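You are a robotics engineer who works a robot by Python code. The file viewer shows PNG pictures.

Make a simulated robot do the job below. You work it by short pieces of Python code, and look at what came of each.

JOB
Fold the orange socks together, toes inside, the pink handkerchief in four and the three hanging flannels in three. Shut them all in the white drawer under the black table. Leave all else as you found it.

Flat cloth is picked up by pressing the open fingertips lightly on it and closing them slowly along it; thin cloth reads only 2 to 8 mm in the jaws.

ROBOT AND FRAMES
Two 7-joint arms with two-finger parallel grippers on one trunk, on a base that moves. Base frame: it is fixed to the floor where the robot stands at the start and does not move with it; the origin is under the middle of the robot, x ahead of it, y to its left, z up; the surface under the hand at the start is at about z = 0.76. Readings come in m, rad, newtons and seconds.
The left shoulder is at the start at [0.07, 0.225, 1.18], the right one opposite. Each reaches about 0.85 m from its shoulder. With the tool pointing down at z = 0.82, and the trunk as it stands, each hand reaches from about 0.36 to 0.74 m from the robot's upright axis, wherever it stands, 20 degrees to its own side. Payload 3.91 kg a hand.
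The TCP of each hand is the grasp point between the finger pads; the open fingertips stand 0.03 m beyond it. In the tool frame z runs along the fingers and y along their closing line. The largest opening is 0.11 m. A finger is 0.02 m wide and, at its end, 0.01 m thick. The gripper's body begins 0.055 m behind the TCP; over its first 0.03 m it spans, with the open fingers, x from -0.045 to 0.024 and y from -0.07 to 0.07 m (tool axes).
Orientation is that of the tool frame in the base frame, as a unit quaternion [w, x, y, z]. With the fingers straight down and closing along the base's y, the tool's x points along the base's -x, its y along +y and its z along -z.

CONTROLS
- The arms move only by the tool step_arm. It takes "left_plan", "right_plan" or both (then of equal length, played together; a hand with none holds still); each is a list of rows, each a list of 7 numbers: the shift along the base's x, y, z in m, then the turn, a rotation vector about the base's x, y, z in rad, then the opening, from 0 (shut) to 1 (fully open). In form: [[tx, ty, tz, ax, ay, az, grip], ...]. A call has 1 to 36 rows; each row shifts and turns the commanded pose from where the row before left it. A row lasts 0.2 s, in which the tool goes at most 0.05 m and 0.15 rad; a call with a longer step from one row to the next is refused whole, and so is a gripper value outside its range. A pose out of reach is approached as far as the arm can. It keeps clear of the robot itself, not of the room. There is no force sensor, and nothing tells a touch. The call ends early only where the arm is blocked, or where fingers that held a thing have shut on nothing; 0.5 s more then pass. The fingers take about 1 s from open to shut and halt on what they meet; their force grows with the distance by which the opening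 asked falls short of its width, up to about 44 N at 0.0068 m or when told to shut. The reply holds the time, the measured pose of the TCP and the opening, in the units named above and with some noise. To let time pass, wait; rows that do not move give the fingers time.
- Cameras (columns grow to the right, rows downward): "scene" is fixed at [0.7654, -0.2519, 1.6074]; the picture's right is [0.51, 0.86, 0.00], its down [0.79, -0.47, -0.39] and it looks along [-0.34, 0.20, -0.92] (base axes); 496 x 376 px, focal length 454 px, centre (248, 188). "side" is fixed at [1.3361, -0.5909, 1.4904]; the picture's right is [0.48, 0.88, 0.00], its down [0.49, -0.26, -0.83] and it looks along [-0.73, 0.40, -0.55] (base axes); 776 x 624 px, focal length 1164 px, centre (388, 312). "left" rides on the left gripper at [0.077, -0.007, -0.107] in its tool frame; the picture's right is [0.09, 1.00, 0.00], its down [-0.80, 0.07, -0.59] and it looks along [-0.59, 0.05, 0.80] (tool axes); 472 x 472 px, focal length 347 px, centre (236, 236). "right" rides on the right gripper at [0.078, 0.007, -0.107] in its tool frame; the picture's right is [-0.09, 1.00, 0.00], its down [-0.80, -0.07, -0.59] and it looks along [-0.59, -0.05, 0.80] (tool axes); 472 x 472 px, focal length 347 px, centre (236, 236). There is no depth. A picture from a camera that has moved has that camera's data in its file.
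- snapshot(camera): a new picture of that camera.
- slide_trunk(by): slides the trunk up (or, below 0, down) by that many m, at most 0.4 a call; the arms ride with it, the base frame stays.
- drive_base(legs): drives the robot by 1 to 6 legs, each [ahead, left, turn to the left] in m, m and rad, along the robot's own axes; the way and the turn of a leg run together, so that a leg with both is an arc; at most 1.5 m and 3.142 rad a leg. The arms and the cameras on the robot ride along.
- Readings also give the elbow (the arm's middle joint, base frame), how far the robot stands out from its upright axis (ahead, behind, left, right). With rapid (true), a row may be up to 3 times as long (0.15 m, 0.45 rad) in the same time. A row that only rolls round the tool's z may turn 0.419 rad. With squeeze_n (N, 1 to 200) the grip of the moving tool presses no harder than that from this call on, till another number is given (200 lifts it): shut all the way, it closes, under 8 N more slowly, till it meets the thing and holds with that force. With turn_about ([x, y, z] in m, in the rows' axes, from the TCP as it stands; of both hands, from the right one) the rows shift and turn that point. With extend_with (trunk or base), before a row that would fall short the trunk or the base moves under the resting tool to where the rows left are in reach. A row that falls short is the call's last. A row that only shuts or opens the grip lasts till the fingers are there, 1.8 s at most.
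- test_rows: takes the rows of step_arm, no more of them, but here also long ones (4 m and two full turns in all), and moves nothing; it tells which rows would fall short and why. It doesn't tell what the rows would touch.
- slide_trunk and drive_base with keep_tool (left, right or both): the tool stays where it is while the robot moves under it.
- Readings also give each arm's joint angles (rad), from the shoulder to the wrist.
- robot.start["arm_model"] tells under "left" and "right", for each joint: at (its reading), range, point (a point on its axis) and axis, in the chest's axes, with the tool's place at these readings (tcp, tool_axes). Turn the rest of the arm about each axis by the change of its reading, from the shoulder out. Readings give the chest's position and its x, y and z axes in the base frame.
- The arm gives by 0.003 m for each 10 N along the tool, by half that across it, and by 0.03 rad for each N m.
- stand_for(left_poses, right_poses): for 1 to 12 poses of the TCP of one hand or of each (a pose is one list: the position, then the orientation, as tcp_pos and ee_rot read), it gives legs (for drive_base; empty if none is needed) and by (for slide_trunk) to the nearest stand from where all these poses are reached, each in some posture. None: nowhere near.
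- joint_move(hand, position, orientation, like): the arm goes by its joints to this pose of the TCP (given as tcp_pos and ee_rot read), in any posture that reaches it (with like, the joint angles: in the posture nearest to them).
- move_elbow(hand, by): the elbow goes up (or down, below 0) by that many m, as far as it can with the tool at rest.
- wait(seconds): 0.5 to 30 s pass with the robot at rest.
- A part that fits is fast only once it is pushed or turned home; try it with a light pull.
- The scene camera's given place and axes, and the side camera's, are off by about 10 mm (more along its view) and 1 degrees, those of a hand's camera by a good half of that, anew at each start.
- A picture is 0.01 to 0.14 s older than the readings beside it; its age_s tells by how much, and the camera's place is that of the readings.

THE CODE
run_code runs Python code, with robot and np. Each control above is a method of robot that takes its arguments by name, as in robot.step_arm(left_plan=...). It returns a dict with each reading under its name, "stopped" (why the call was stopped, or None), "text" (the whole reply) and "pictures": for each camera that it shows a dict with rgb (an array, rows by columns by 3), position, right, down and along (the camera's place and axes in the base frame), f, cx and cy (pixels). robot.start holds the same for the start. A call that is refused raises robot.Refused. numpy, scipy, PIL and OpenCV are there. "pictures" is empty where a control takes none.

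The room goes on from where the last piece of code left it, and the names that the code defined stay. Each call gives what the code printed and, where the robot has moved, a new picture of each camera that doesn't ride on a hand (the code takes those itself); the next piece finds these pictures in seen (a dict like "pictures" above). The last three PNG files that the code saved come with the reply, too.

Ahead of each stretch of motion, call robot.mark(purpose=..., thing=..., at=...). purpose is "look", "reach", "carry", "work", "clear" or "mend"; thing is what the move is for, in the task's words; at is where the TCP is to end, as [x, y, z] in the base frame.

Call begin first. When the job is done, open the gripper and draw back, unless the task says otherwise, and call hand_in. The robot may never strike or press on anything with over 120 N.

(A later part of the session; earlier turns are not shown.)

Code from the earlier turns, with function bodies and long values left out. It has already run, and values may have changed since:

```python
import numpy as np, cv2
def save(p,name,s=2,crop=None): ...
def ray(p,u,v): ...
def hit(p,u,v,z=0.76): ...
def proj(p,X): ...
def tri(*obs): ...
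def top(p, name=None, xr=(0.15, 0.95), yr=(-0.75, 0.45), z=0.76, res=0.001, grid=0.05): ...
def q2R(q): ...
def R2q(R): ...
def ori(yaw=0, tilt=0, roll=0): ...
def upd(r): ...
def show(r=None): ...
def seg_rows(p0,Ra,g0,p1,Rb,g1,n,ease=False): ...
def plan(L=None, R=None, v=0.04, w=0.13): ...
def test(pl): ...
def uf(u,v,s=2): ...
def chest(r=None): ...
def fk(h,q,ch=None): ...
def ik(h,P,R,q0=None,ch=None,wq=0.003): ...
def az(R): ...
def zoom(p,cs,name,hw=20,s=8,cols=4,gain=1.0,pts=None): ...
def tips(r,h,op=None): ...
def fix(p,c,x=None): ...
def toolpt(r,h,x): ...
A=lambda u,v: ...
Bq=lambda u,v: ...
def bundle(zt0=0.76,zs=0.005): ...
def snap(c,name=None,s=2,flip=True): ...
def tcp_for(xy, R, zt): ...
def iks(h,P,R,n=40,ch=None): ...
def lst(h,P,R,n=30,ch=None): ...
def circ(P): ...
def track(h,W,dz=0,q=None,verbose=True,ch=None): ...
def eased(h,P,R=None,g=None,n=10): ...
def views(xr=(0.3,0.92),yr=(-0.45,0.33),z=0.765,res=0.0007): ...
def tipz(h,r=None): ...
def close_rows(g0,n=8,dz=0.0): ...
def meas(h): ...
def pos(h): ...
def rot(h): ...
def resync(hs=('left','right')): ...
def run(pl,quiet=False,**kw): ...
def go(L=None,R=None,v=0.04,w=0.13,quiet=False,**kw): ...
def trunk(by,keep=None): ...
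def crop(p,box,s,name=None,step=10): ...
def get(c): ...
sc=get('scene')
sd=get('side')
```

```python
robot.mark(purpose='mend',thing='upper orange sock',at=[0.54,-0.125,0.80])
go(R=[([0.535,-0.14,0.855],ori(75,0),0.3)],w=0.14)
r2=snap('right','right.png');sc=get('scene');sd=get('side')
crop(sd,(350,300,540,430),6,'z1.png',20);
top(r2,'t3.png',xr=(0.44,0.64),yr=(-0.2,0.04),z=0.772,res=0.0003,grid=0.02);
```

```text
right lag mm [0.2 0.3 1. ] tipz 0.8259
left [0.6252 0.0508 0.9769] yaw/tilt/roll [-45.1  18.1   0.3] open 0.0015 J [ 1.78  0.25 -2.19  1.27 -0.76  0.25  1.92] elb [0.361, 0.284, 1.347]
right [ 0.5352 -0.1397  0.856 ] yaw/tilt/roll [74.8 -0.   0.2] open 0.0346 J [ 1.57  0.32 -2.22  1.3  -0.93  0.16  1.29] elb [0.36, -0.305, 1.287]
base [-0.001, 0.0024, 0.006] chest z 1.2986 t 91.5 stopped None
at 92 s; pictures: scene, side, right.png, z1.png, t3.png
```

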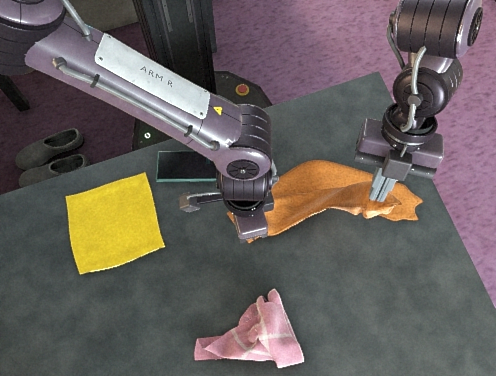

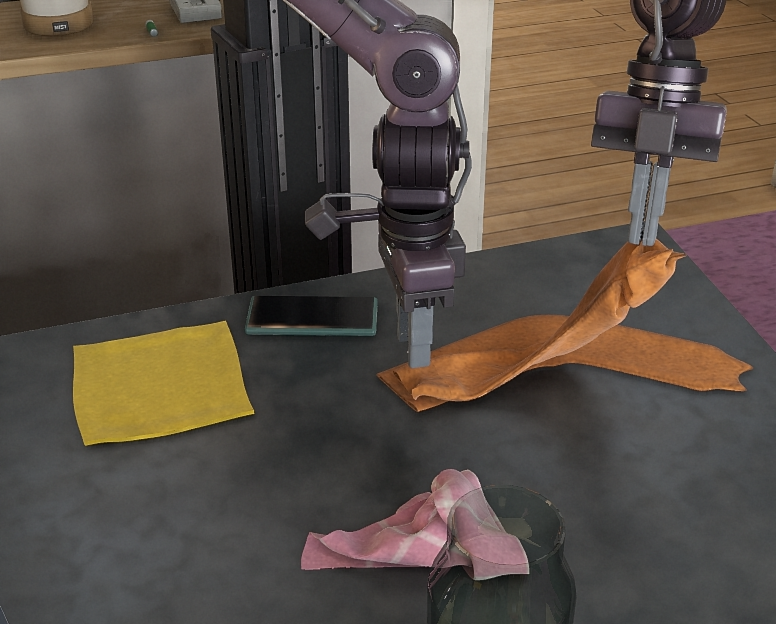

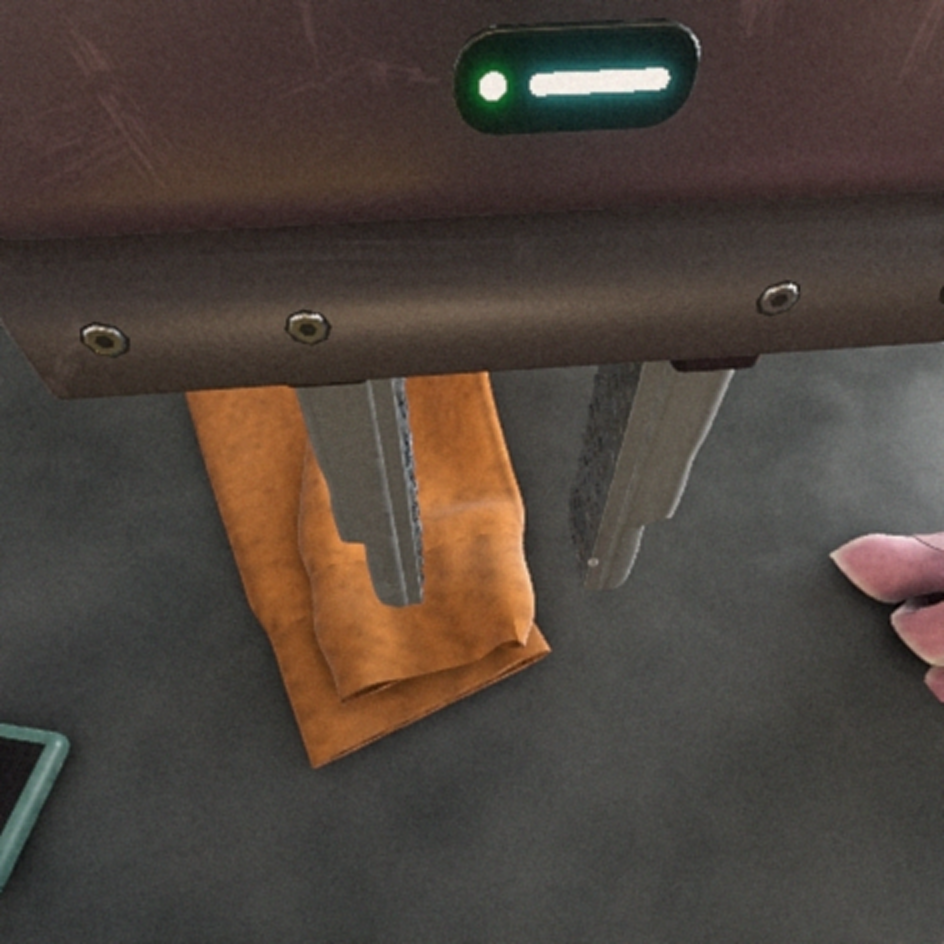

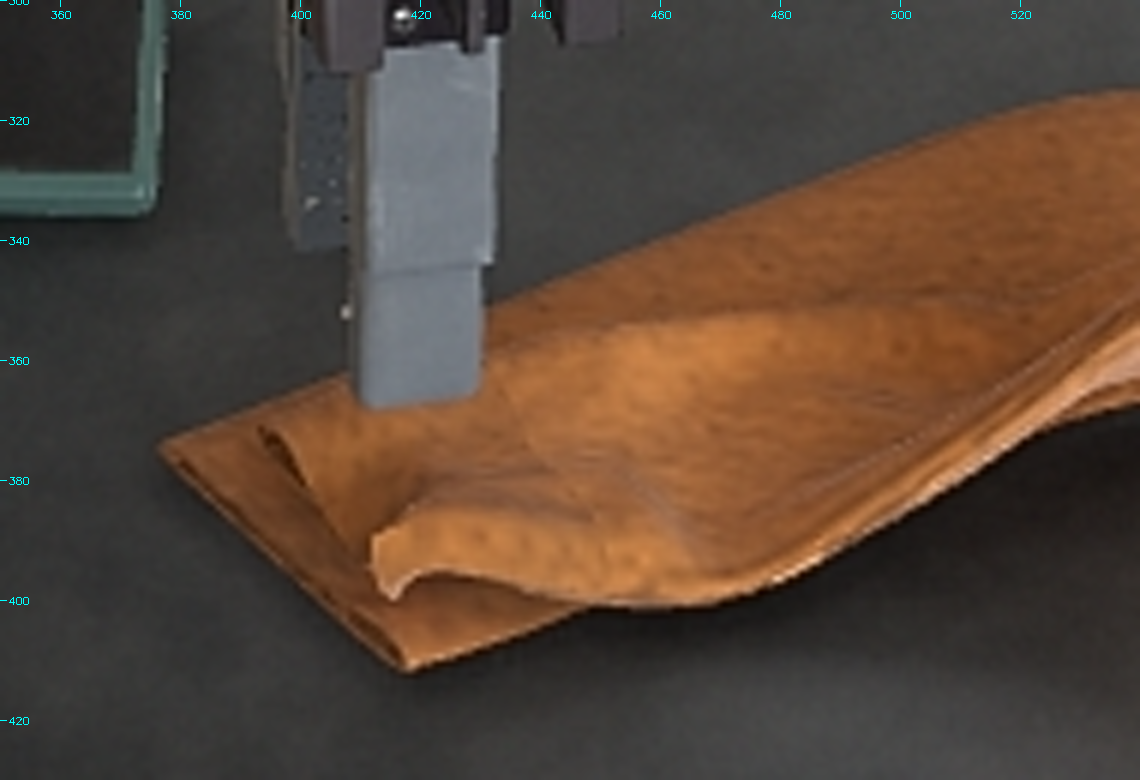

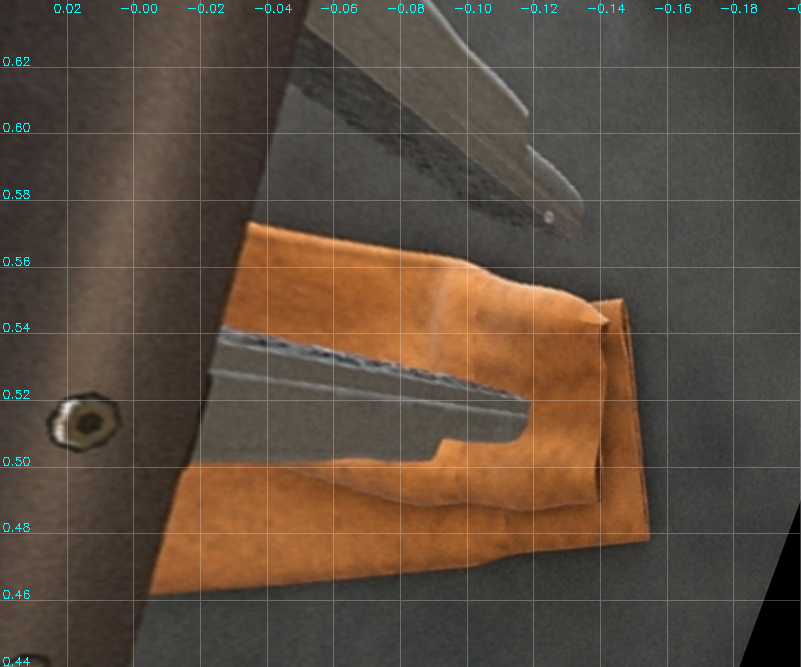

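```python
Rc=ori(80,0);Pc=tcp_for([0.543,-0.122],Rc,0.767)
go(R=[(Pc+[0,0,0.015],Rc,0.3,0.025),(Pc,Rc,0.3,0.005)])
run({'right_plan':close_rows(0.3,6)})
# flat layout: cuff grip A, toe grip B, heel edge H
Aq=np.array([0.537,-0.128,0]);Bf=np.array([0.640,0.160,0]);H=np.array([0.467,0.055,0])
u=(Bf-Aq)/np.linalg.norm(Bf-Aq);nn=np.array([u[1],-u[0],0]);dep=(Aq-H)@nn;print(np.linalg.norm(Bf-Aq),dep,nn)
zR=0.769+0.03;zL=0.772+0.032
def ban(f,h): return (Bf-nn*dep*f+[0,0,zL+h],ori(-45,18),0),(Aq-nn*dep*f+[0,0,zR+h],ori(72,0),0)
w1=ban(0.25,0.10);w2=ban(0.8,dep+0.025);w3=ban(1.15,dep+0.015)
w1=(([0.615,0.11,0.96],ori(-45,18),0),w1[1])
go(L=[w1[0],w2[0],w3[0]],R=[w1[1],w2[1],w3[1]],v=0.02)
r2=snap('right','right.png');l2=snap('left','left.png')
```

```text
right lag mm [0.2 0.6 1.1] tipz 0.768
left [0.6251 0.0509 0.9768] yaw/tilt/roll [-45.1  18.1   0.3] open 0.0015 J [ 1.77  0.25 -2.19  1.27 -0.76  0.25  1.92] elb [0.361, 0.284, 1.348]
right [ 0.5432 -0.1214  0.7981] yaw/tilt/roll [79.8 -0.1  0.2] open 0.0346 J [ 1.4   0.2  -2.21  1.05 -0.9   0.16  1.14] elb [0.361, -0.268, 1.238]
base [-0.001, 0.0024, 0.006] chest z 1.2994 t 93.0 stopped None
right lag mm [-0.3  0.4  1.4] tipz 0.7683
left [0.6251 0.0509 0.9769] yaw/tilt/roll [-45.1  18.1   0.3] open 0.0015 J [ 1.77  0.25 -2.19  1.27 -0.76  0.25  1.92] elb [0.361, 0.284, 1.348]
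right [ 0.5427 -0.1216  0.7984] yaw/tilt/roll [79.8 -0.3  0.1] open 0.0023 J [ 1.4   0.2  -2.21  1.05 -0.9   0.16  1.14] elb [0.361, -0.269, 1.238]
base [-0.001, 0.0024, 0.006] chest z 1.2994 t 101.0 stopped None
0.305864349017665 0.12753692977061232 [ 0.94159388 -0.33675059  0.        ]
left lag mm [0.3 1.1 1.2] tipz 0.9161
right lag mm [-1.4 -0.7  1.4] tipz 0.9128
left [0.5022 0.2105 0.9477] yaw/tilt/roll [-44.9  17.8   0. ] open 0.0015 J [ 1.76  0.92 -2.16  1.84 -0.81 -0.03  1.66] elb [0.263, 0.454, 1.325]
right [ 0.3975 -0.0793  0.9429] yaw/tilt/roll [72.  -0.1  0.2] open 0.0023 J [ 1.68  0.45 -2.    1.92 -1.18 -0.04  1.76] elb [0.347, -0.34, 1.319]
base [-0.001, 0.0024, 0.006] chest z 1.2982 t 105.2 stopped None
at 106 s; pictures: scene, side, right.png, left.png
```

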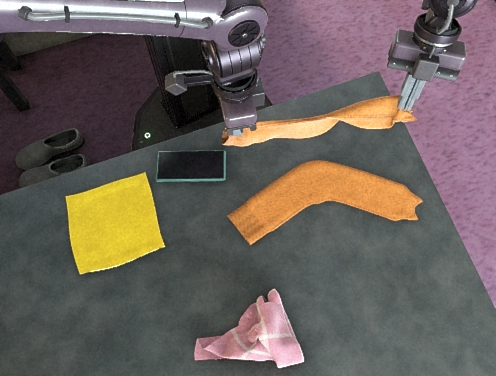

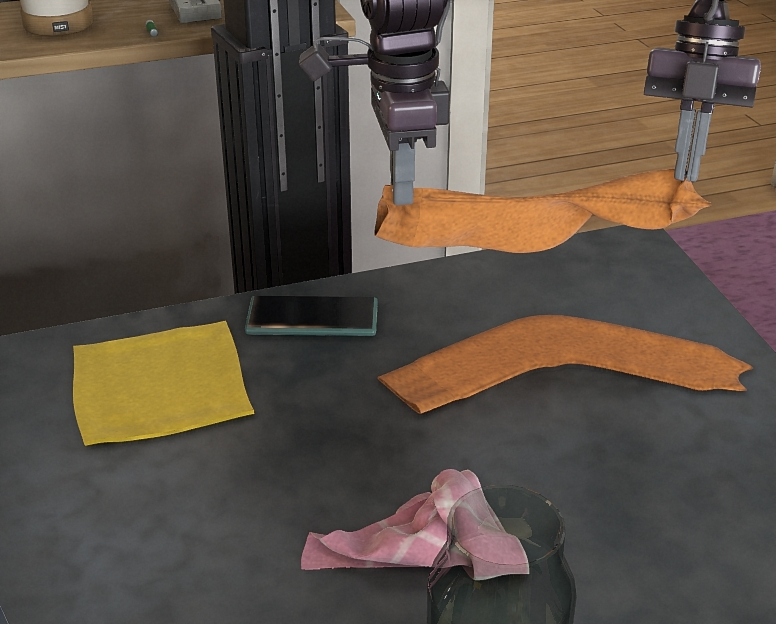

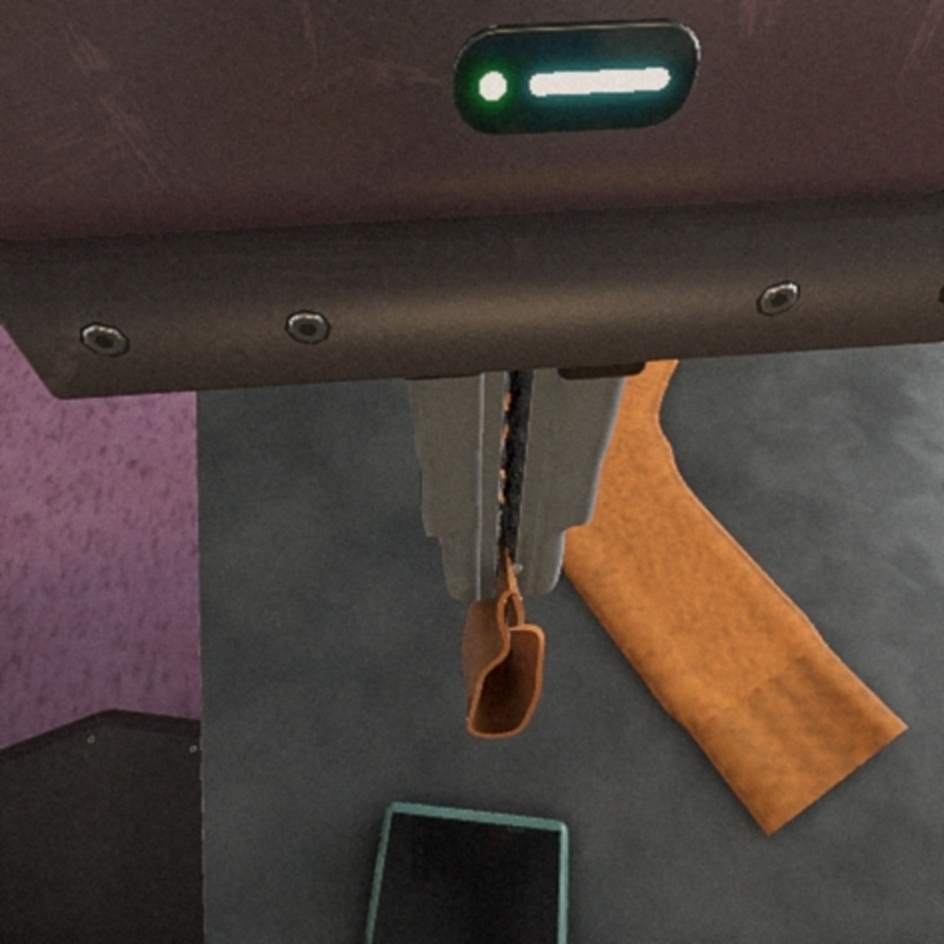

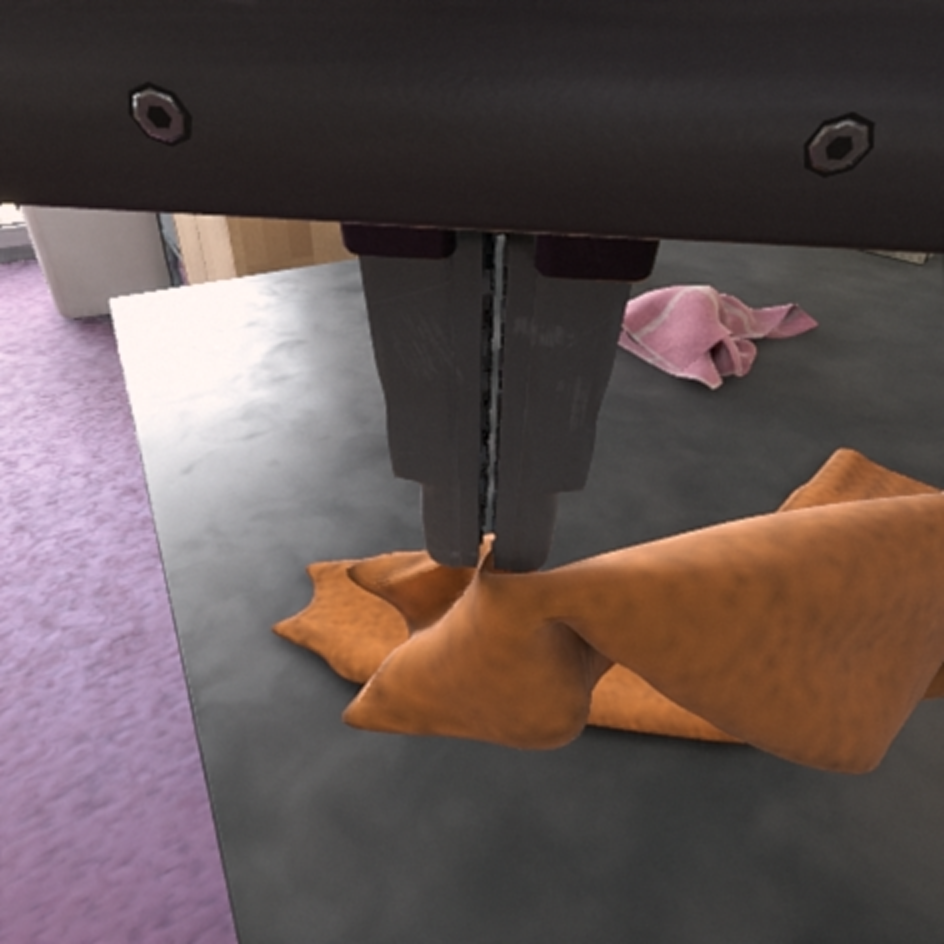

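```python
go(L=[(pos('left')-0.03*u+nn*0.01+[0,0,-0.025],None,0)],R=[(pos('right')+nn*0.01+[0,0,-0.025],None,0)],v=0.012)
sc=get('scene');sd=get('side')
crop(sd,(340,150,780,440),2.6,'z1.png',20);crop(sc,(200,85,440,255),5,'z2.png');l2=snap('left','left.png')
```

```text
left lag mm [-0.   0.8  1.2] tipz 0.8911
right lag mm [-0.3 -0.1  1.3] tipz 0.8877
left [0.5012 0.1786 0.9227] yaw/tilt/roll [-44.9  17.8   0. ] open 0.0015 J [ 1.68  0.83 -2.14  1.81 -0.77 -0.09  1.72] elb [0.285, 0.435, 1.312]
right [ 0.408  -0.0821  0.9178] yaw/tilt/roll [72.  -0.1  0.2] open 0.0023 J [ 1.63  0.44 -2.03  1.85 -1.14 -0.07  1.7 ] elb [0.349, -0.336, 1.305]
base [-0.001, 0.0024, 0.006] chest z 1.2982 t 107.5 stopped None
at 108 s; pictures: scene, side, z1.png, z2.png, left.png
```

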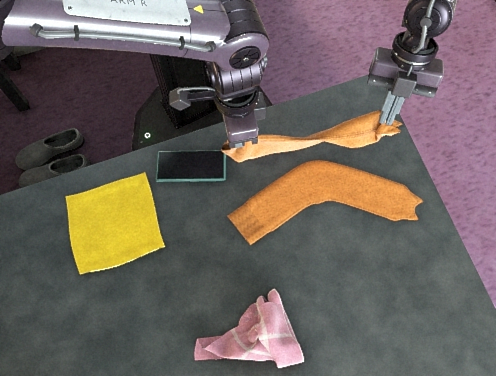

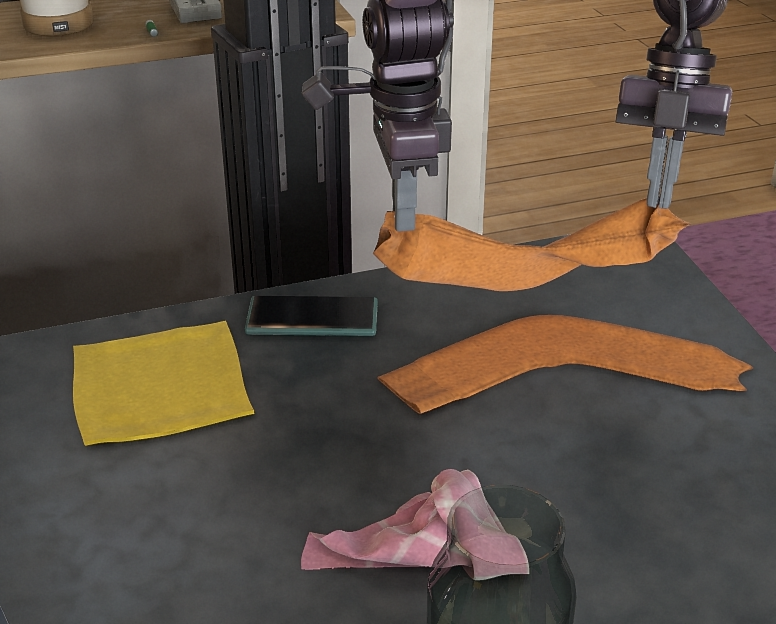

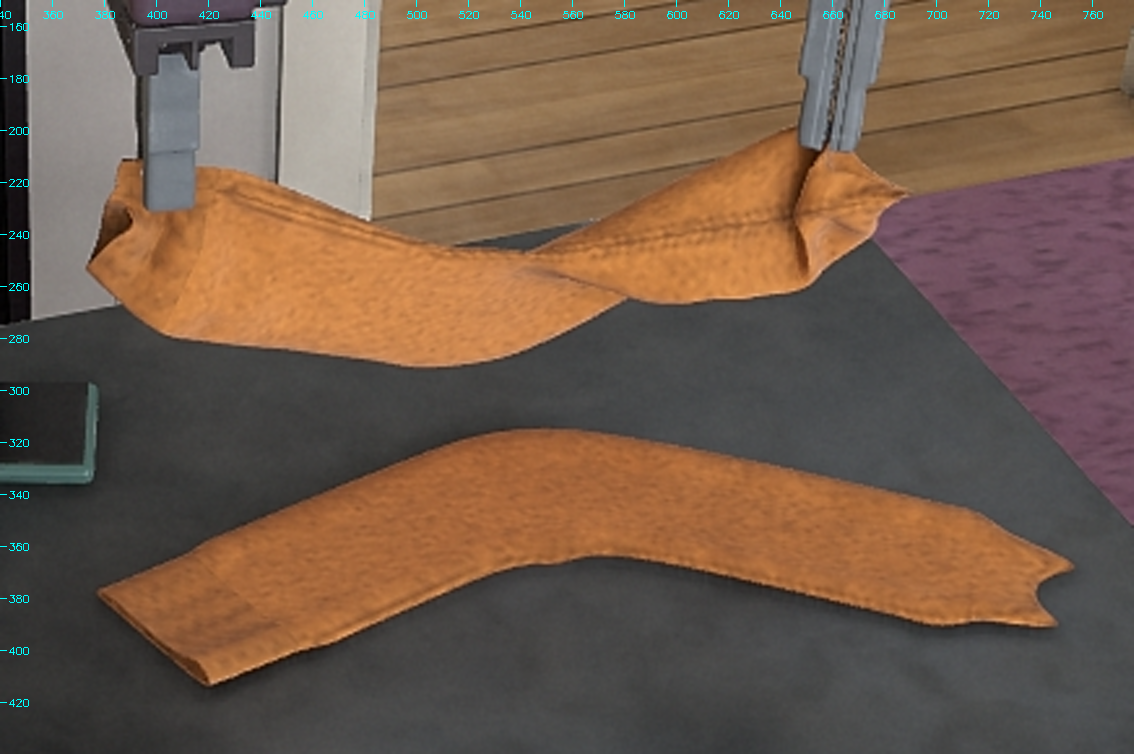

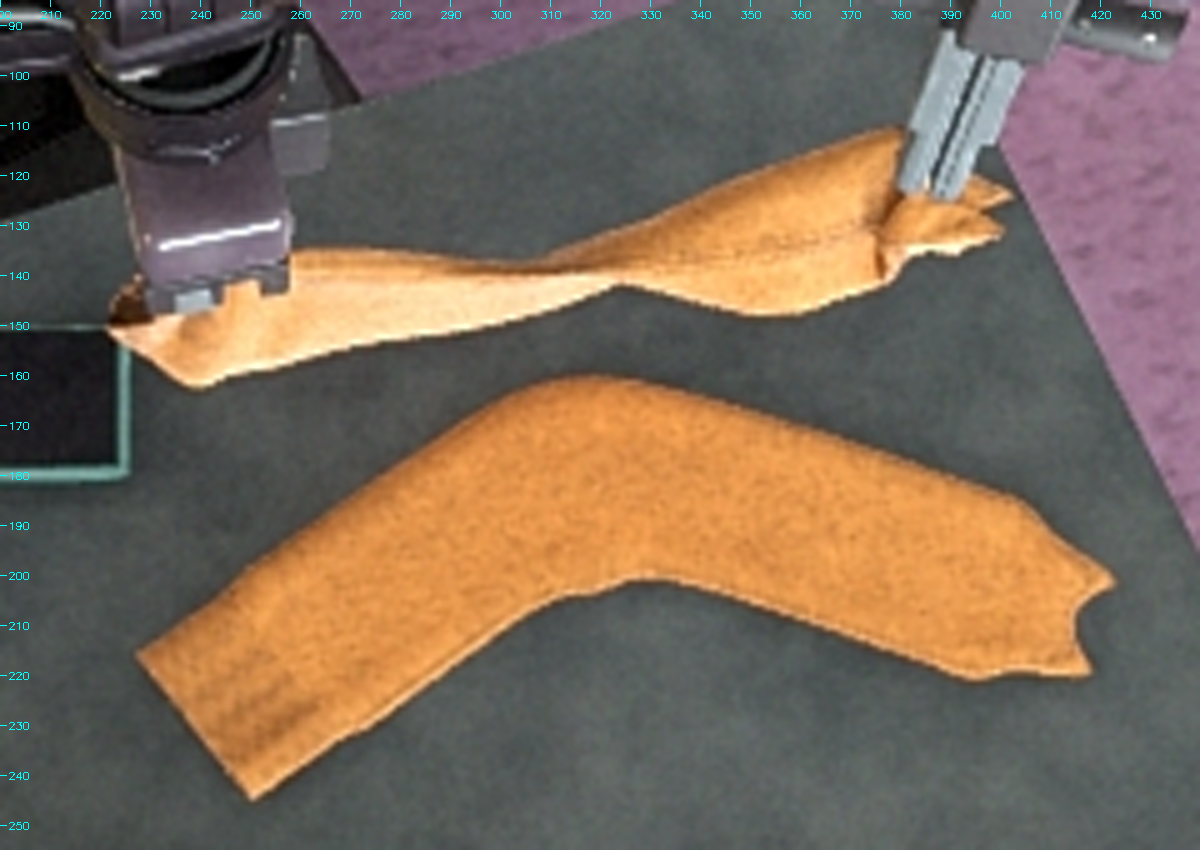

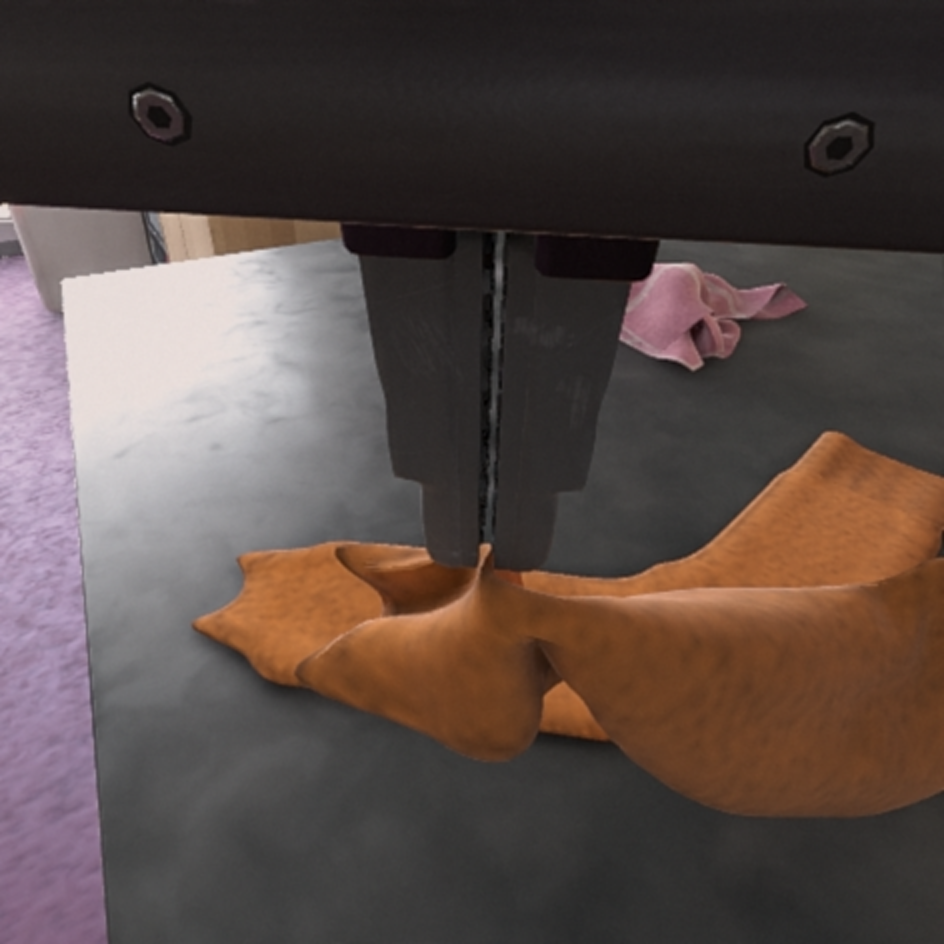

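```python
hb,e=tri((sd,505,291),(sc,292,150));print(hb,e)
for uu,vv in [(405,279),(450,284),(505,291),(540,285),(580,265)]:
    o_,d_=ray(sd,uu,vv);t=((pos('right')-o_)@nn)/(d_@nn);print((o_+t*d_).round(3))
views(xr=(0.40,0.74),yr=(-0.22,0.27),z=0.765,res=0.0005)
```

```text
[0.42844727 0.03319104 0.7828112 ] [array([-2.4,  0.1]), array([ 1.3, -0. ])]
[ 0.409 -0.081  0.822]
[ 0.425 -0.034  0.811]
[0.446 0.024 0.796]
[0.46  0.061 0.8  ]
[0.474 0.102 0.822]
at 108 s; pictures: t1.png, t2.png
```

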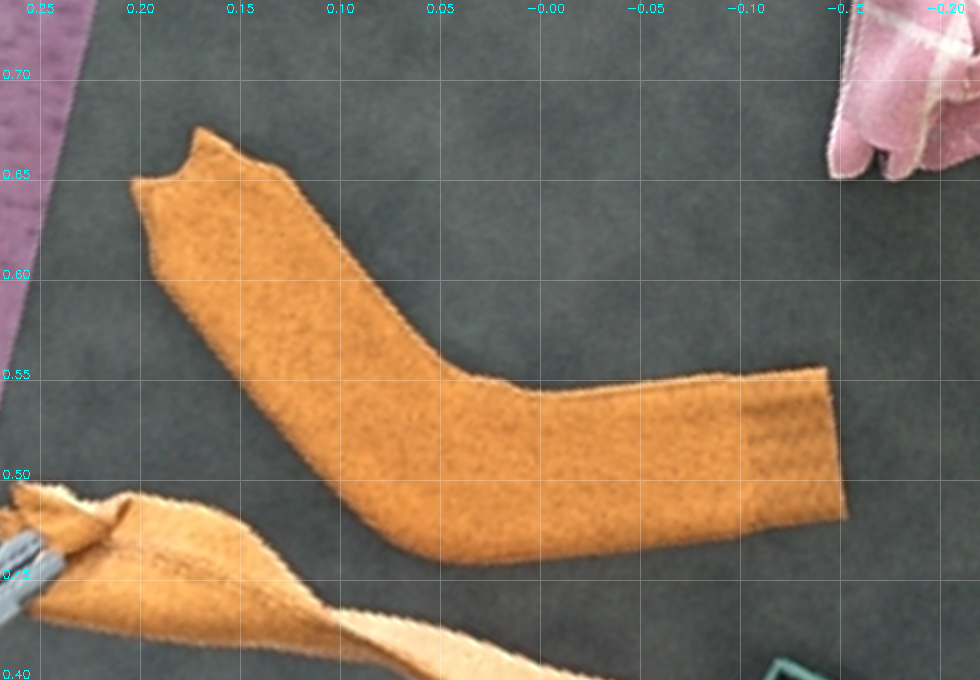

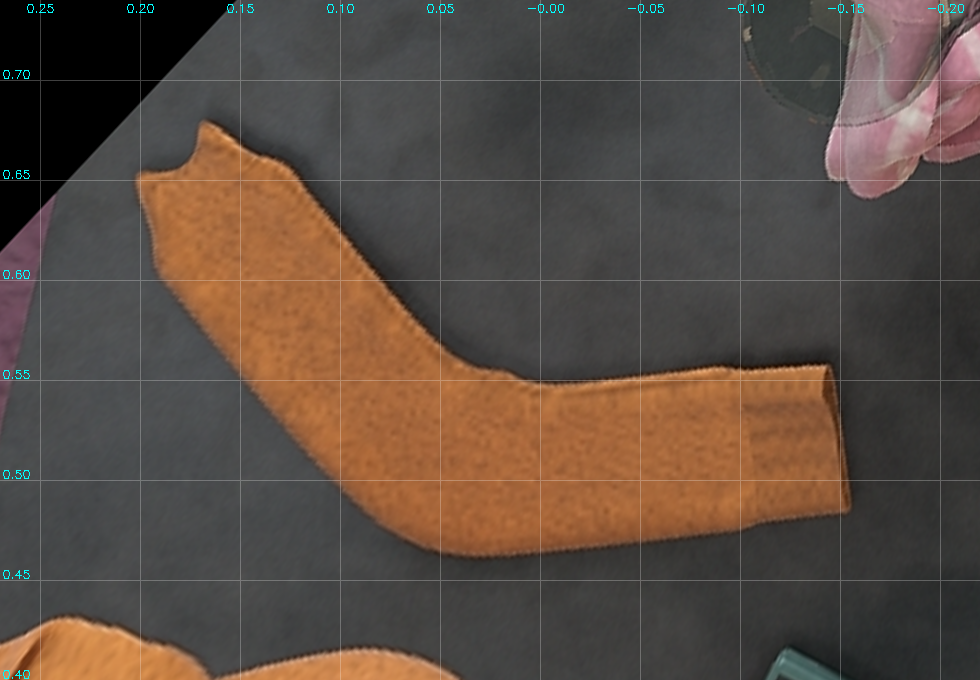

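```python
pL0=pos('left');pR0=pos('right');L_=[];R_=[]
for a_,zt_,sp in [(0.028,0.868,0),(0.06,0.852,0.002),(0.10,0.822,0.006),(0.132,0.788,0.012),(0.140,0.776,0.014)]:
    L_.append((np.r_[(pL0+nn*a_*0.95+u*sp)[:2],zt_+0.036],None,0));R_.append((np.r_[(pR0+nn*a_)[:2],zt_+0.029],None,0))
go(L=L_,R=R_,v=0.012)
sc=get('scene');sd=get('side')
crop(sd,(340,220,780,440),2.6,'z1.png',20);r2=snap('right','right.png');l2=snap('left','left.png')
```

```text
left lag mm [0.4 1.3 1.3] tipz 0.7817
right lag mm [-0.2  0.2  1.6] tipz 0.7766
left [0.6316 0.1475 0.8133] yaw/tilt/roll [-44.9  17.8   0.1] open 0.0015 J [ 1.35  0.32 -2.12  0.91 -0.62  0.2   1.56] elb [0.35, 0.305, 1.229]
right [ 0.5399 -0.1289  0.8066] yaw/tilt/roll [72.   0.1  0.1] open 0.0023 J [ 1.4   0.25 -2.16  1.09 -0.93  0.12  1.24] elb [0.359, -0.283, 1.24]
base [-0.001, 0.0024, 0.006] chest z 1.3018 t 112.3 stopped None
at 112 s; pictures: scene, side, z1.png, right.png, left.png
```

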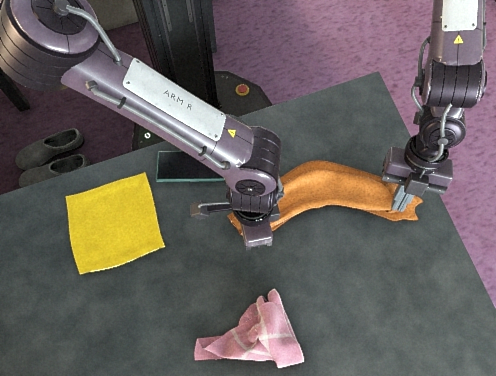

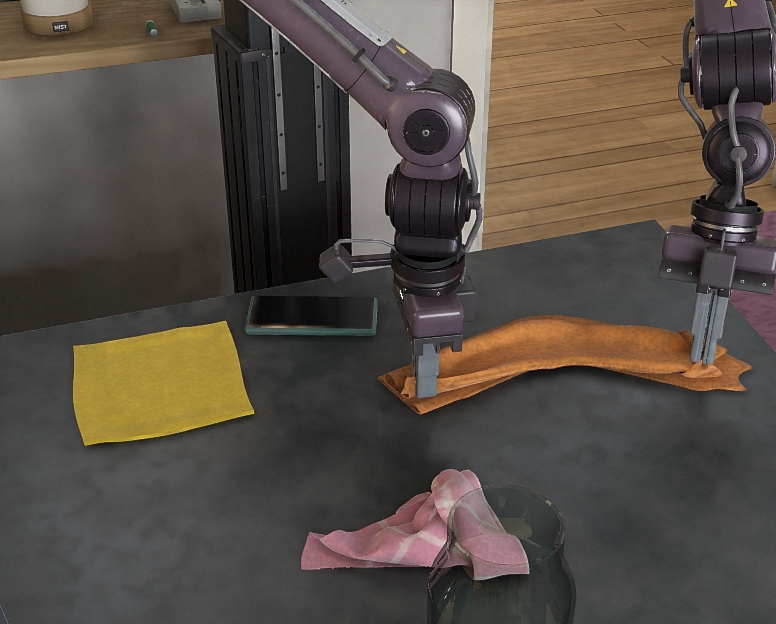

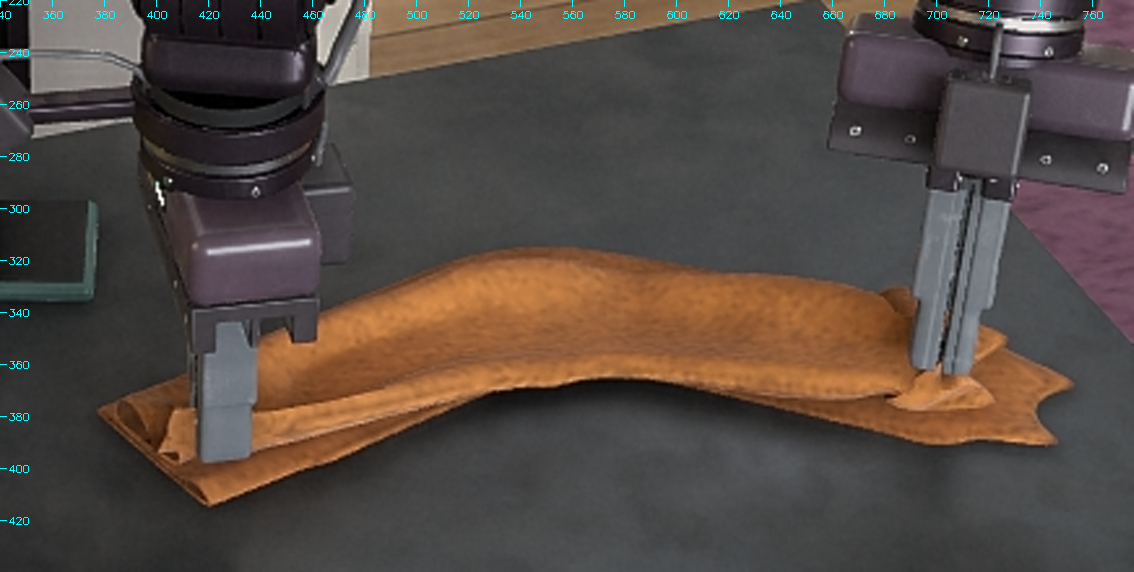

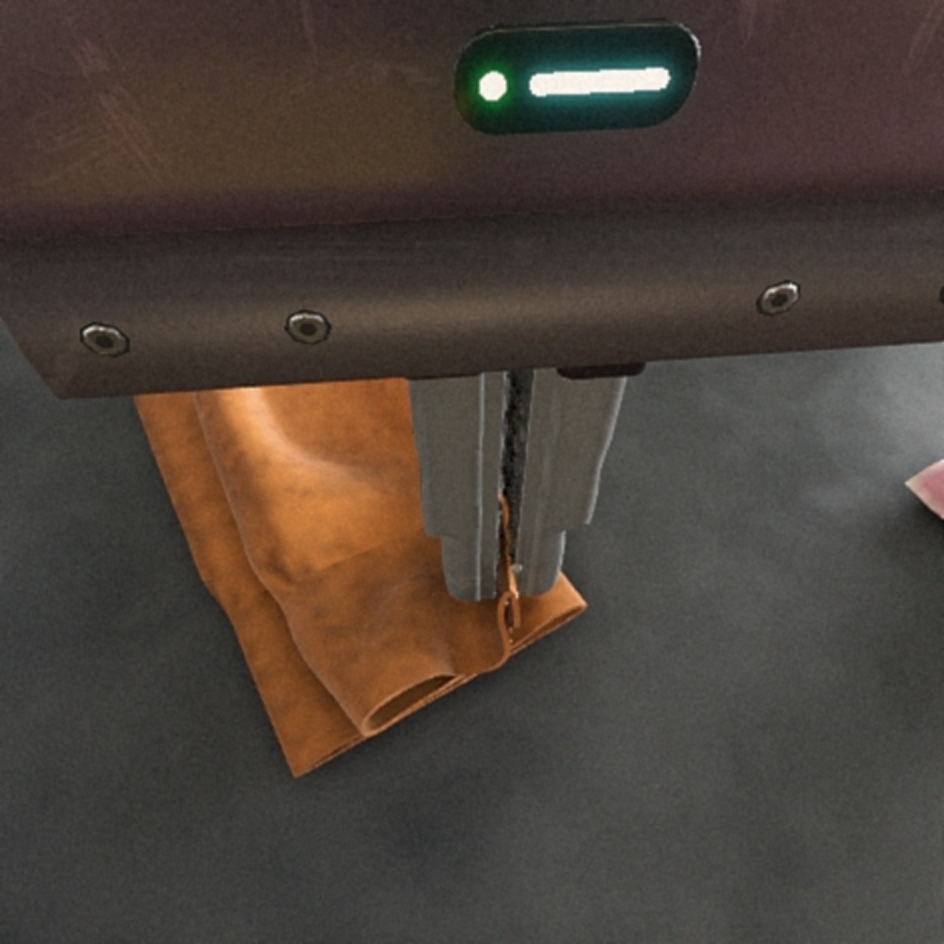

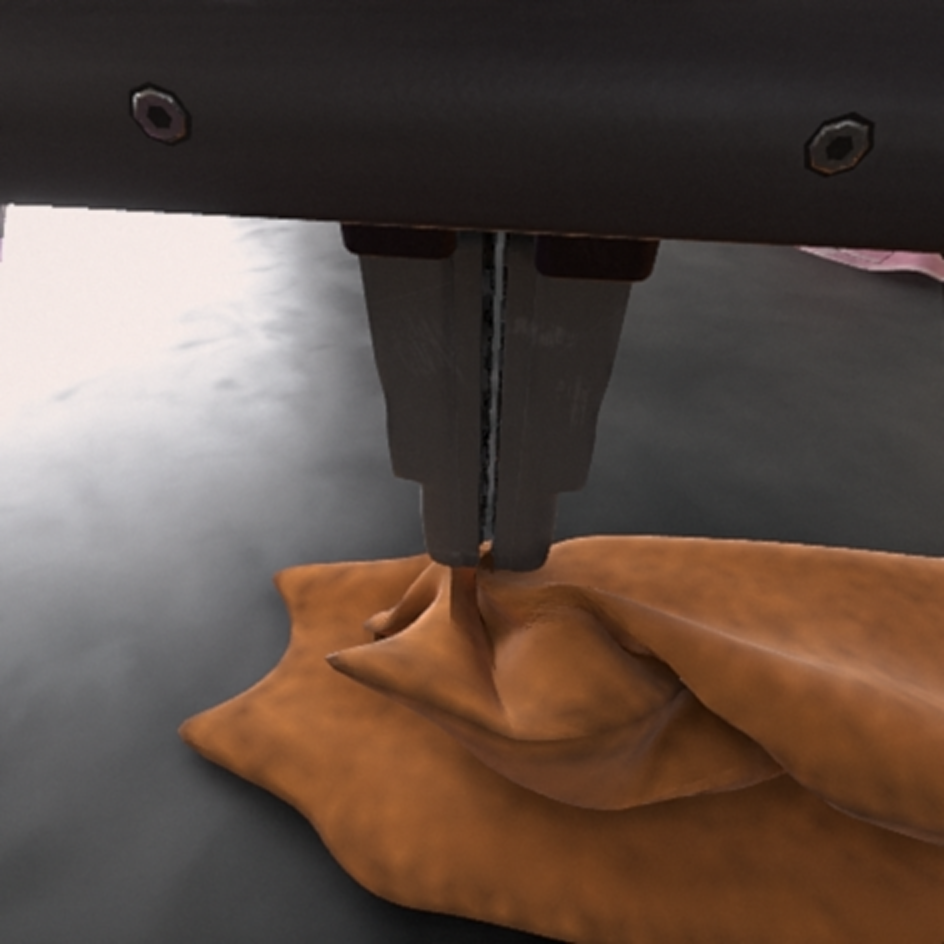

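```python
robot.mark(purpose='clear',thing='upper orange sock',at=[0.52,-0.22,0.88])
go(R=[(pos('right')+[0.003,0,-0.003],None,0.12),(pos('right')+[0.008,0,-0.003],None,0.25),(pos('right')+[0.008,0,-0.003],None,0.25),(pos('right')+[0.008,0,-0.003],None,0.25),(pos('right')+[0.008,-0.005,0.035],None,0.25,0.02),([0.52,-0.22,0.88],ori(45,0),0.35)],quiet=True)
def tipto(xyz,R): return np.array(xyz,float)-R.apply([0,0,0.03])
robot.mark(purpose='work',thing='upper orange sock toe',at=[0.52,0.01,0.82])
W=[]
for xyz,R in [((0.622,0.135,0.815),ori(-43,15,5)),((0.595,0.105,0.845),ori(-40,12,12)),((0.56,0.065,0.85),ori(-36,8,22)),((0.532,0.028,0.825),ori(-32,5,32)),((0.522,0.012,0.795),ori(-30,3,35))]:
    W.append((tipto(xyz,R),R,0))
go(L=W,v=0.015)
l2=snap('left','left.png');r2=snap('right','right.png');sd=get('side');crop(sd,(340,220,780,440),2.6,'z1.png',20);
```

```text
left lag mm [0.5 0.4 2.5] tipz 0.7909
left [ 0.5128 -0.0019  0.822 ] yaw/tilt/roll [-30.2   3.1  35.3] open 0.0011 J [ 0.66 -0.06 -1.08  1.   -0.66 -1.63  1.09] elb [0.261, 0.188, 1.071]
right [ 0.5196 -0.2207  0.8819] yaw/tilt/roll [44.9 -0.1 -0.1] open 0.0384 J [ 1.55  0.62 -2.06  1.43 -1.07  0.04  1.62] elb [0.325, -0.384, 1.285]
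base [-0.001, 0.0024, 0.006] chest z 1.3001 t 121.4 stopped None
at 121 s; pictures: scene, side, left.png, right.png, z1.png
```

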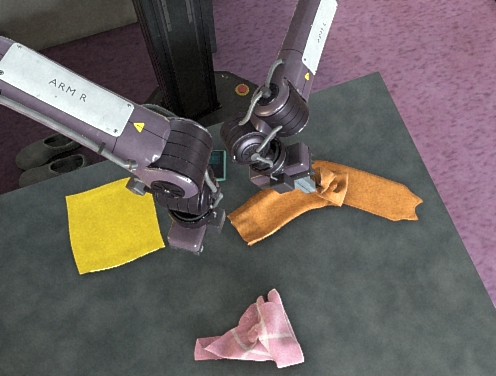

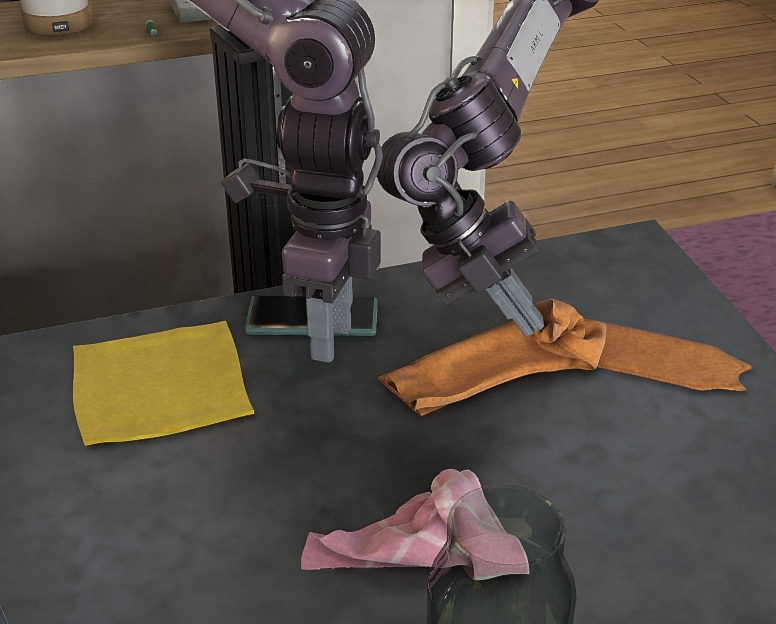

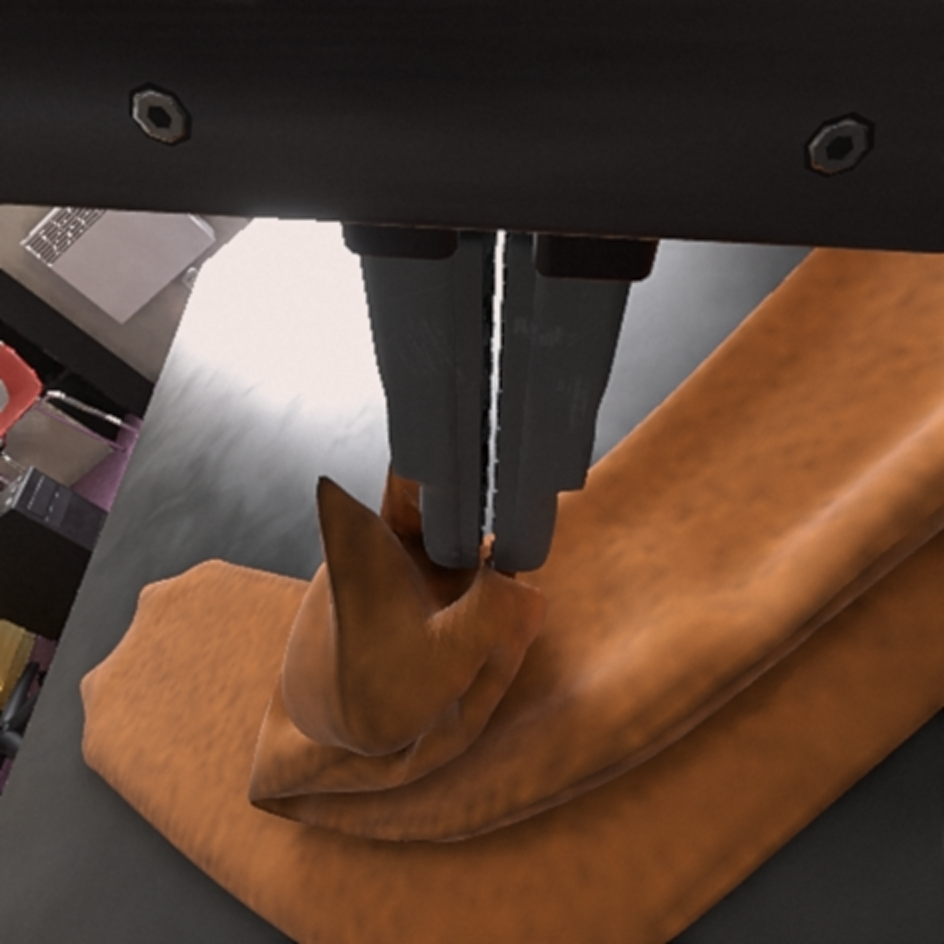

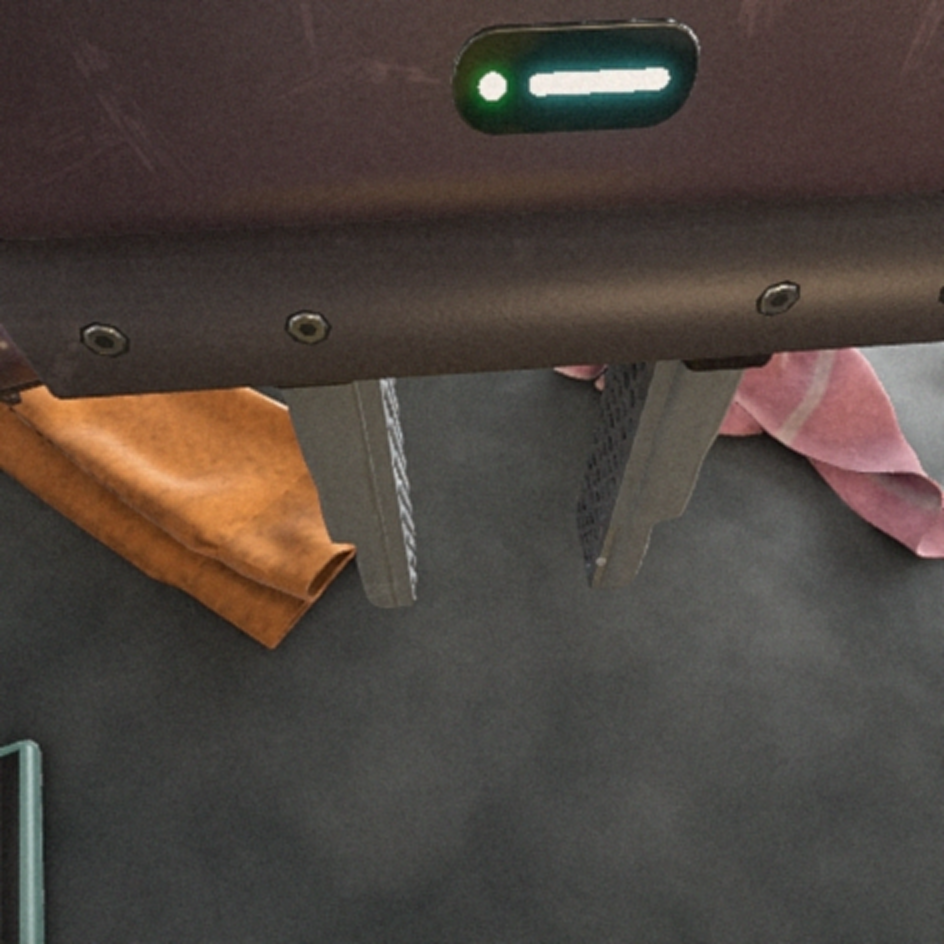

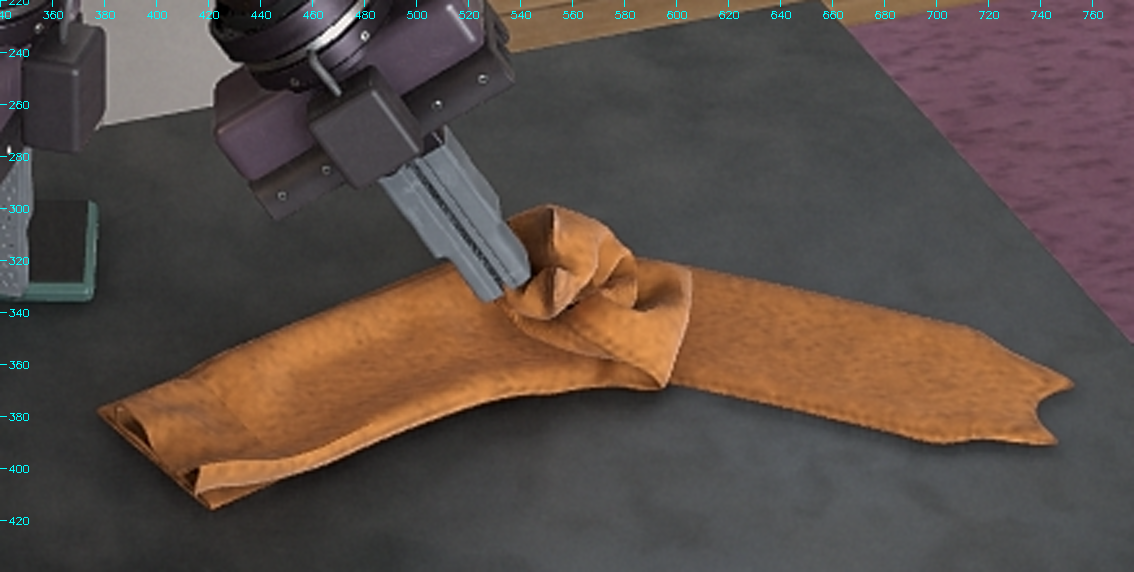

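```python
robot.mark(purpose='reach',thing='lower orange sock toe',at=[0.645,0.178,0.792])
p=pos('left');zax=rot('left').apply([0,0,1]);Rt=ori(-48,18);Pt=tcp_for([0.649,0.173],Rt,0.7605)
W=[(p+[-0.002,-0.004,-0.005],None,0.1),(None,None,0.18),(None,None,0.18),(None,None,0.18),(p-0.035*zax+[0,0,0.005],None,0.18,0.015),([0.56,0.07,0.89],ori(-40,10,15),0.27),(Pt+[-0.005,-0.005,0.04],Rt,0.27)]
go(L=W,v=0.035)
l2=snap('left','left.png');views(xr=(0.40,0.74),yr=(-0.22,0.27),z=0.768,res=0.0005)
```

```text
left lag mm [1.  0.9 1.2] tipz 0.8016
left [0.6452 0.1687 0.8333] yaw/tilt/roll [-48.   18.    0.2] open 0.0304 J [ 0.76  0.22 -0.35  0.74 -1.01 -0.87  0.29] elb [0.287, 0.283, 1.1]
right [ 0.5195 -0.2202  0.882 ] yaw/tilt/roll [44.9 -0.2 -0.2] open 0.0384 J [ 1.55  0.62 -2.06  1.44 -1.07  0.04  1.62] elb [0.324, -0.384, 1.285]
base [-0.001, 0.0024, 0.006] chest z 1.2997 t 126.1 stopped None
at 126 s; pictures: scene, side, left.png, t1.png, t2.png
```

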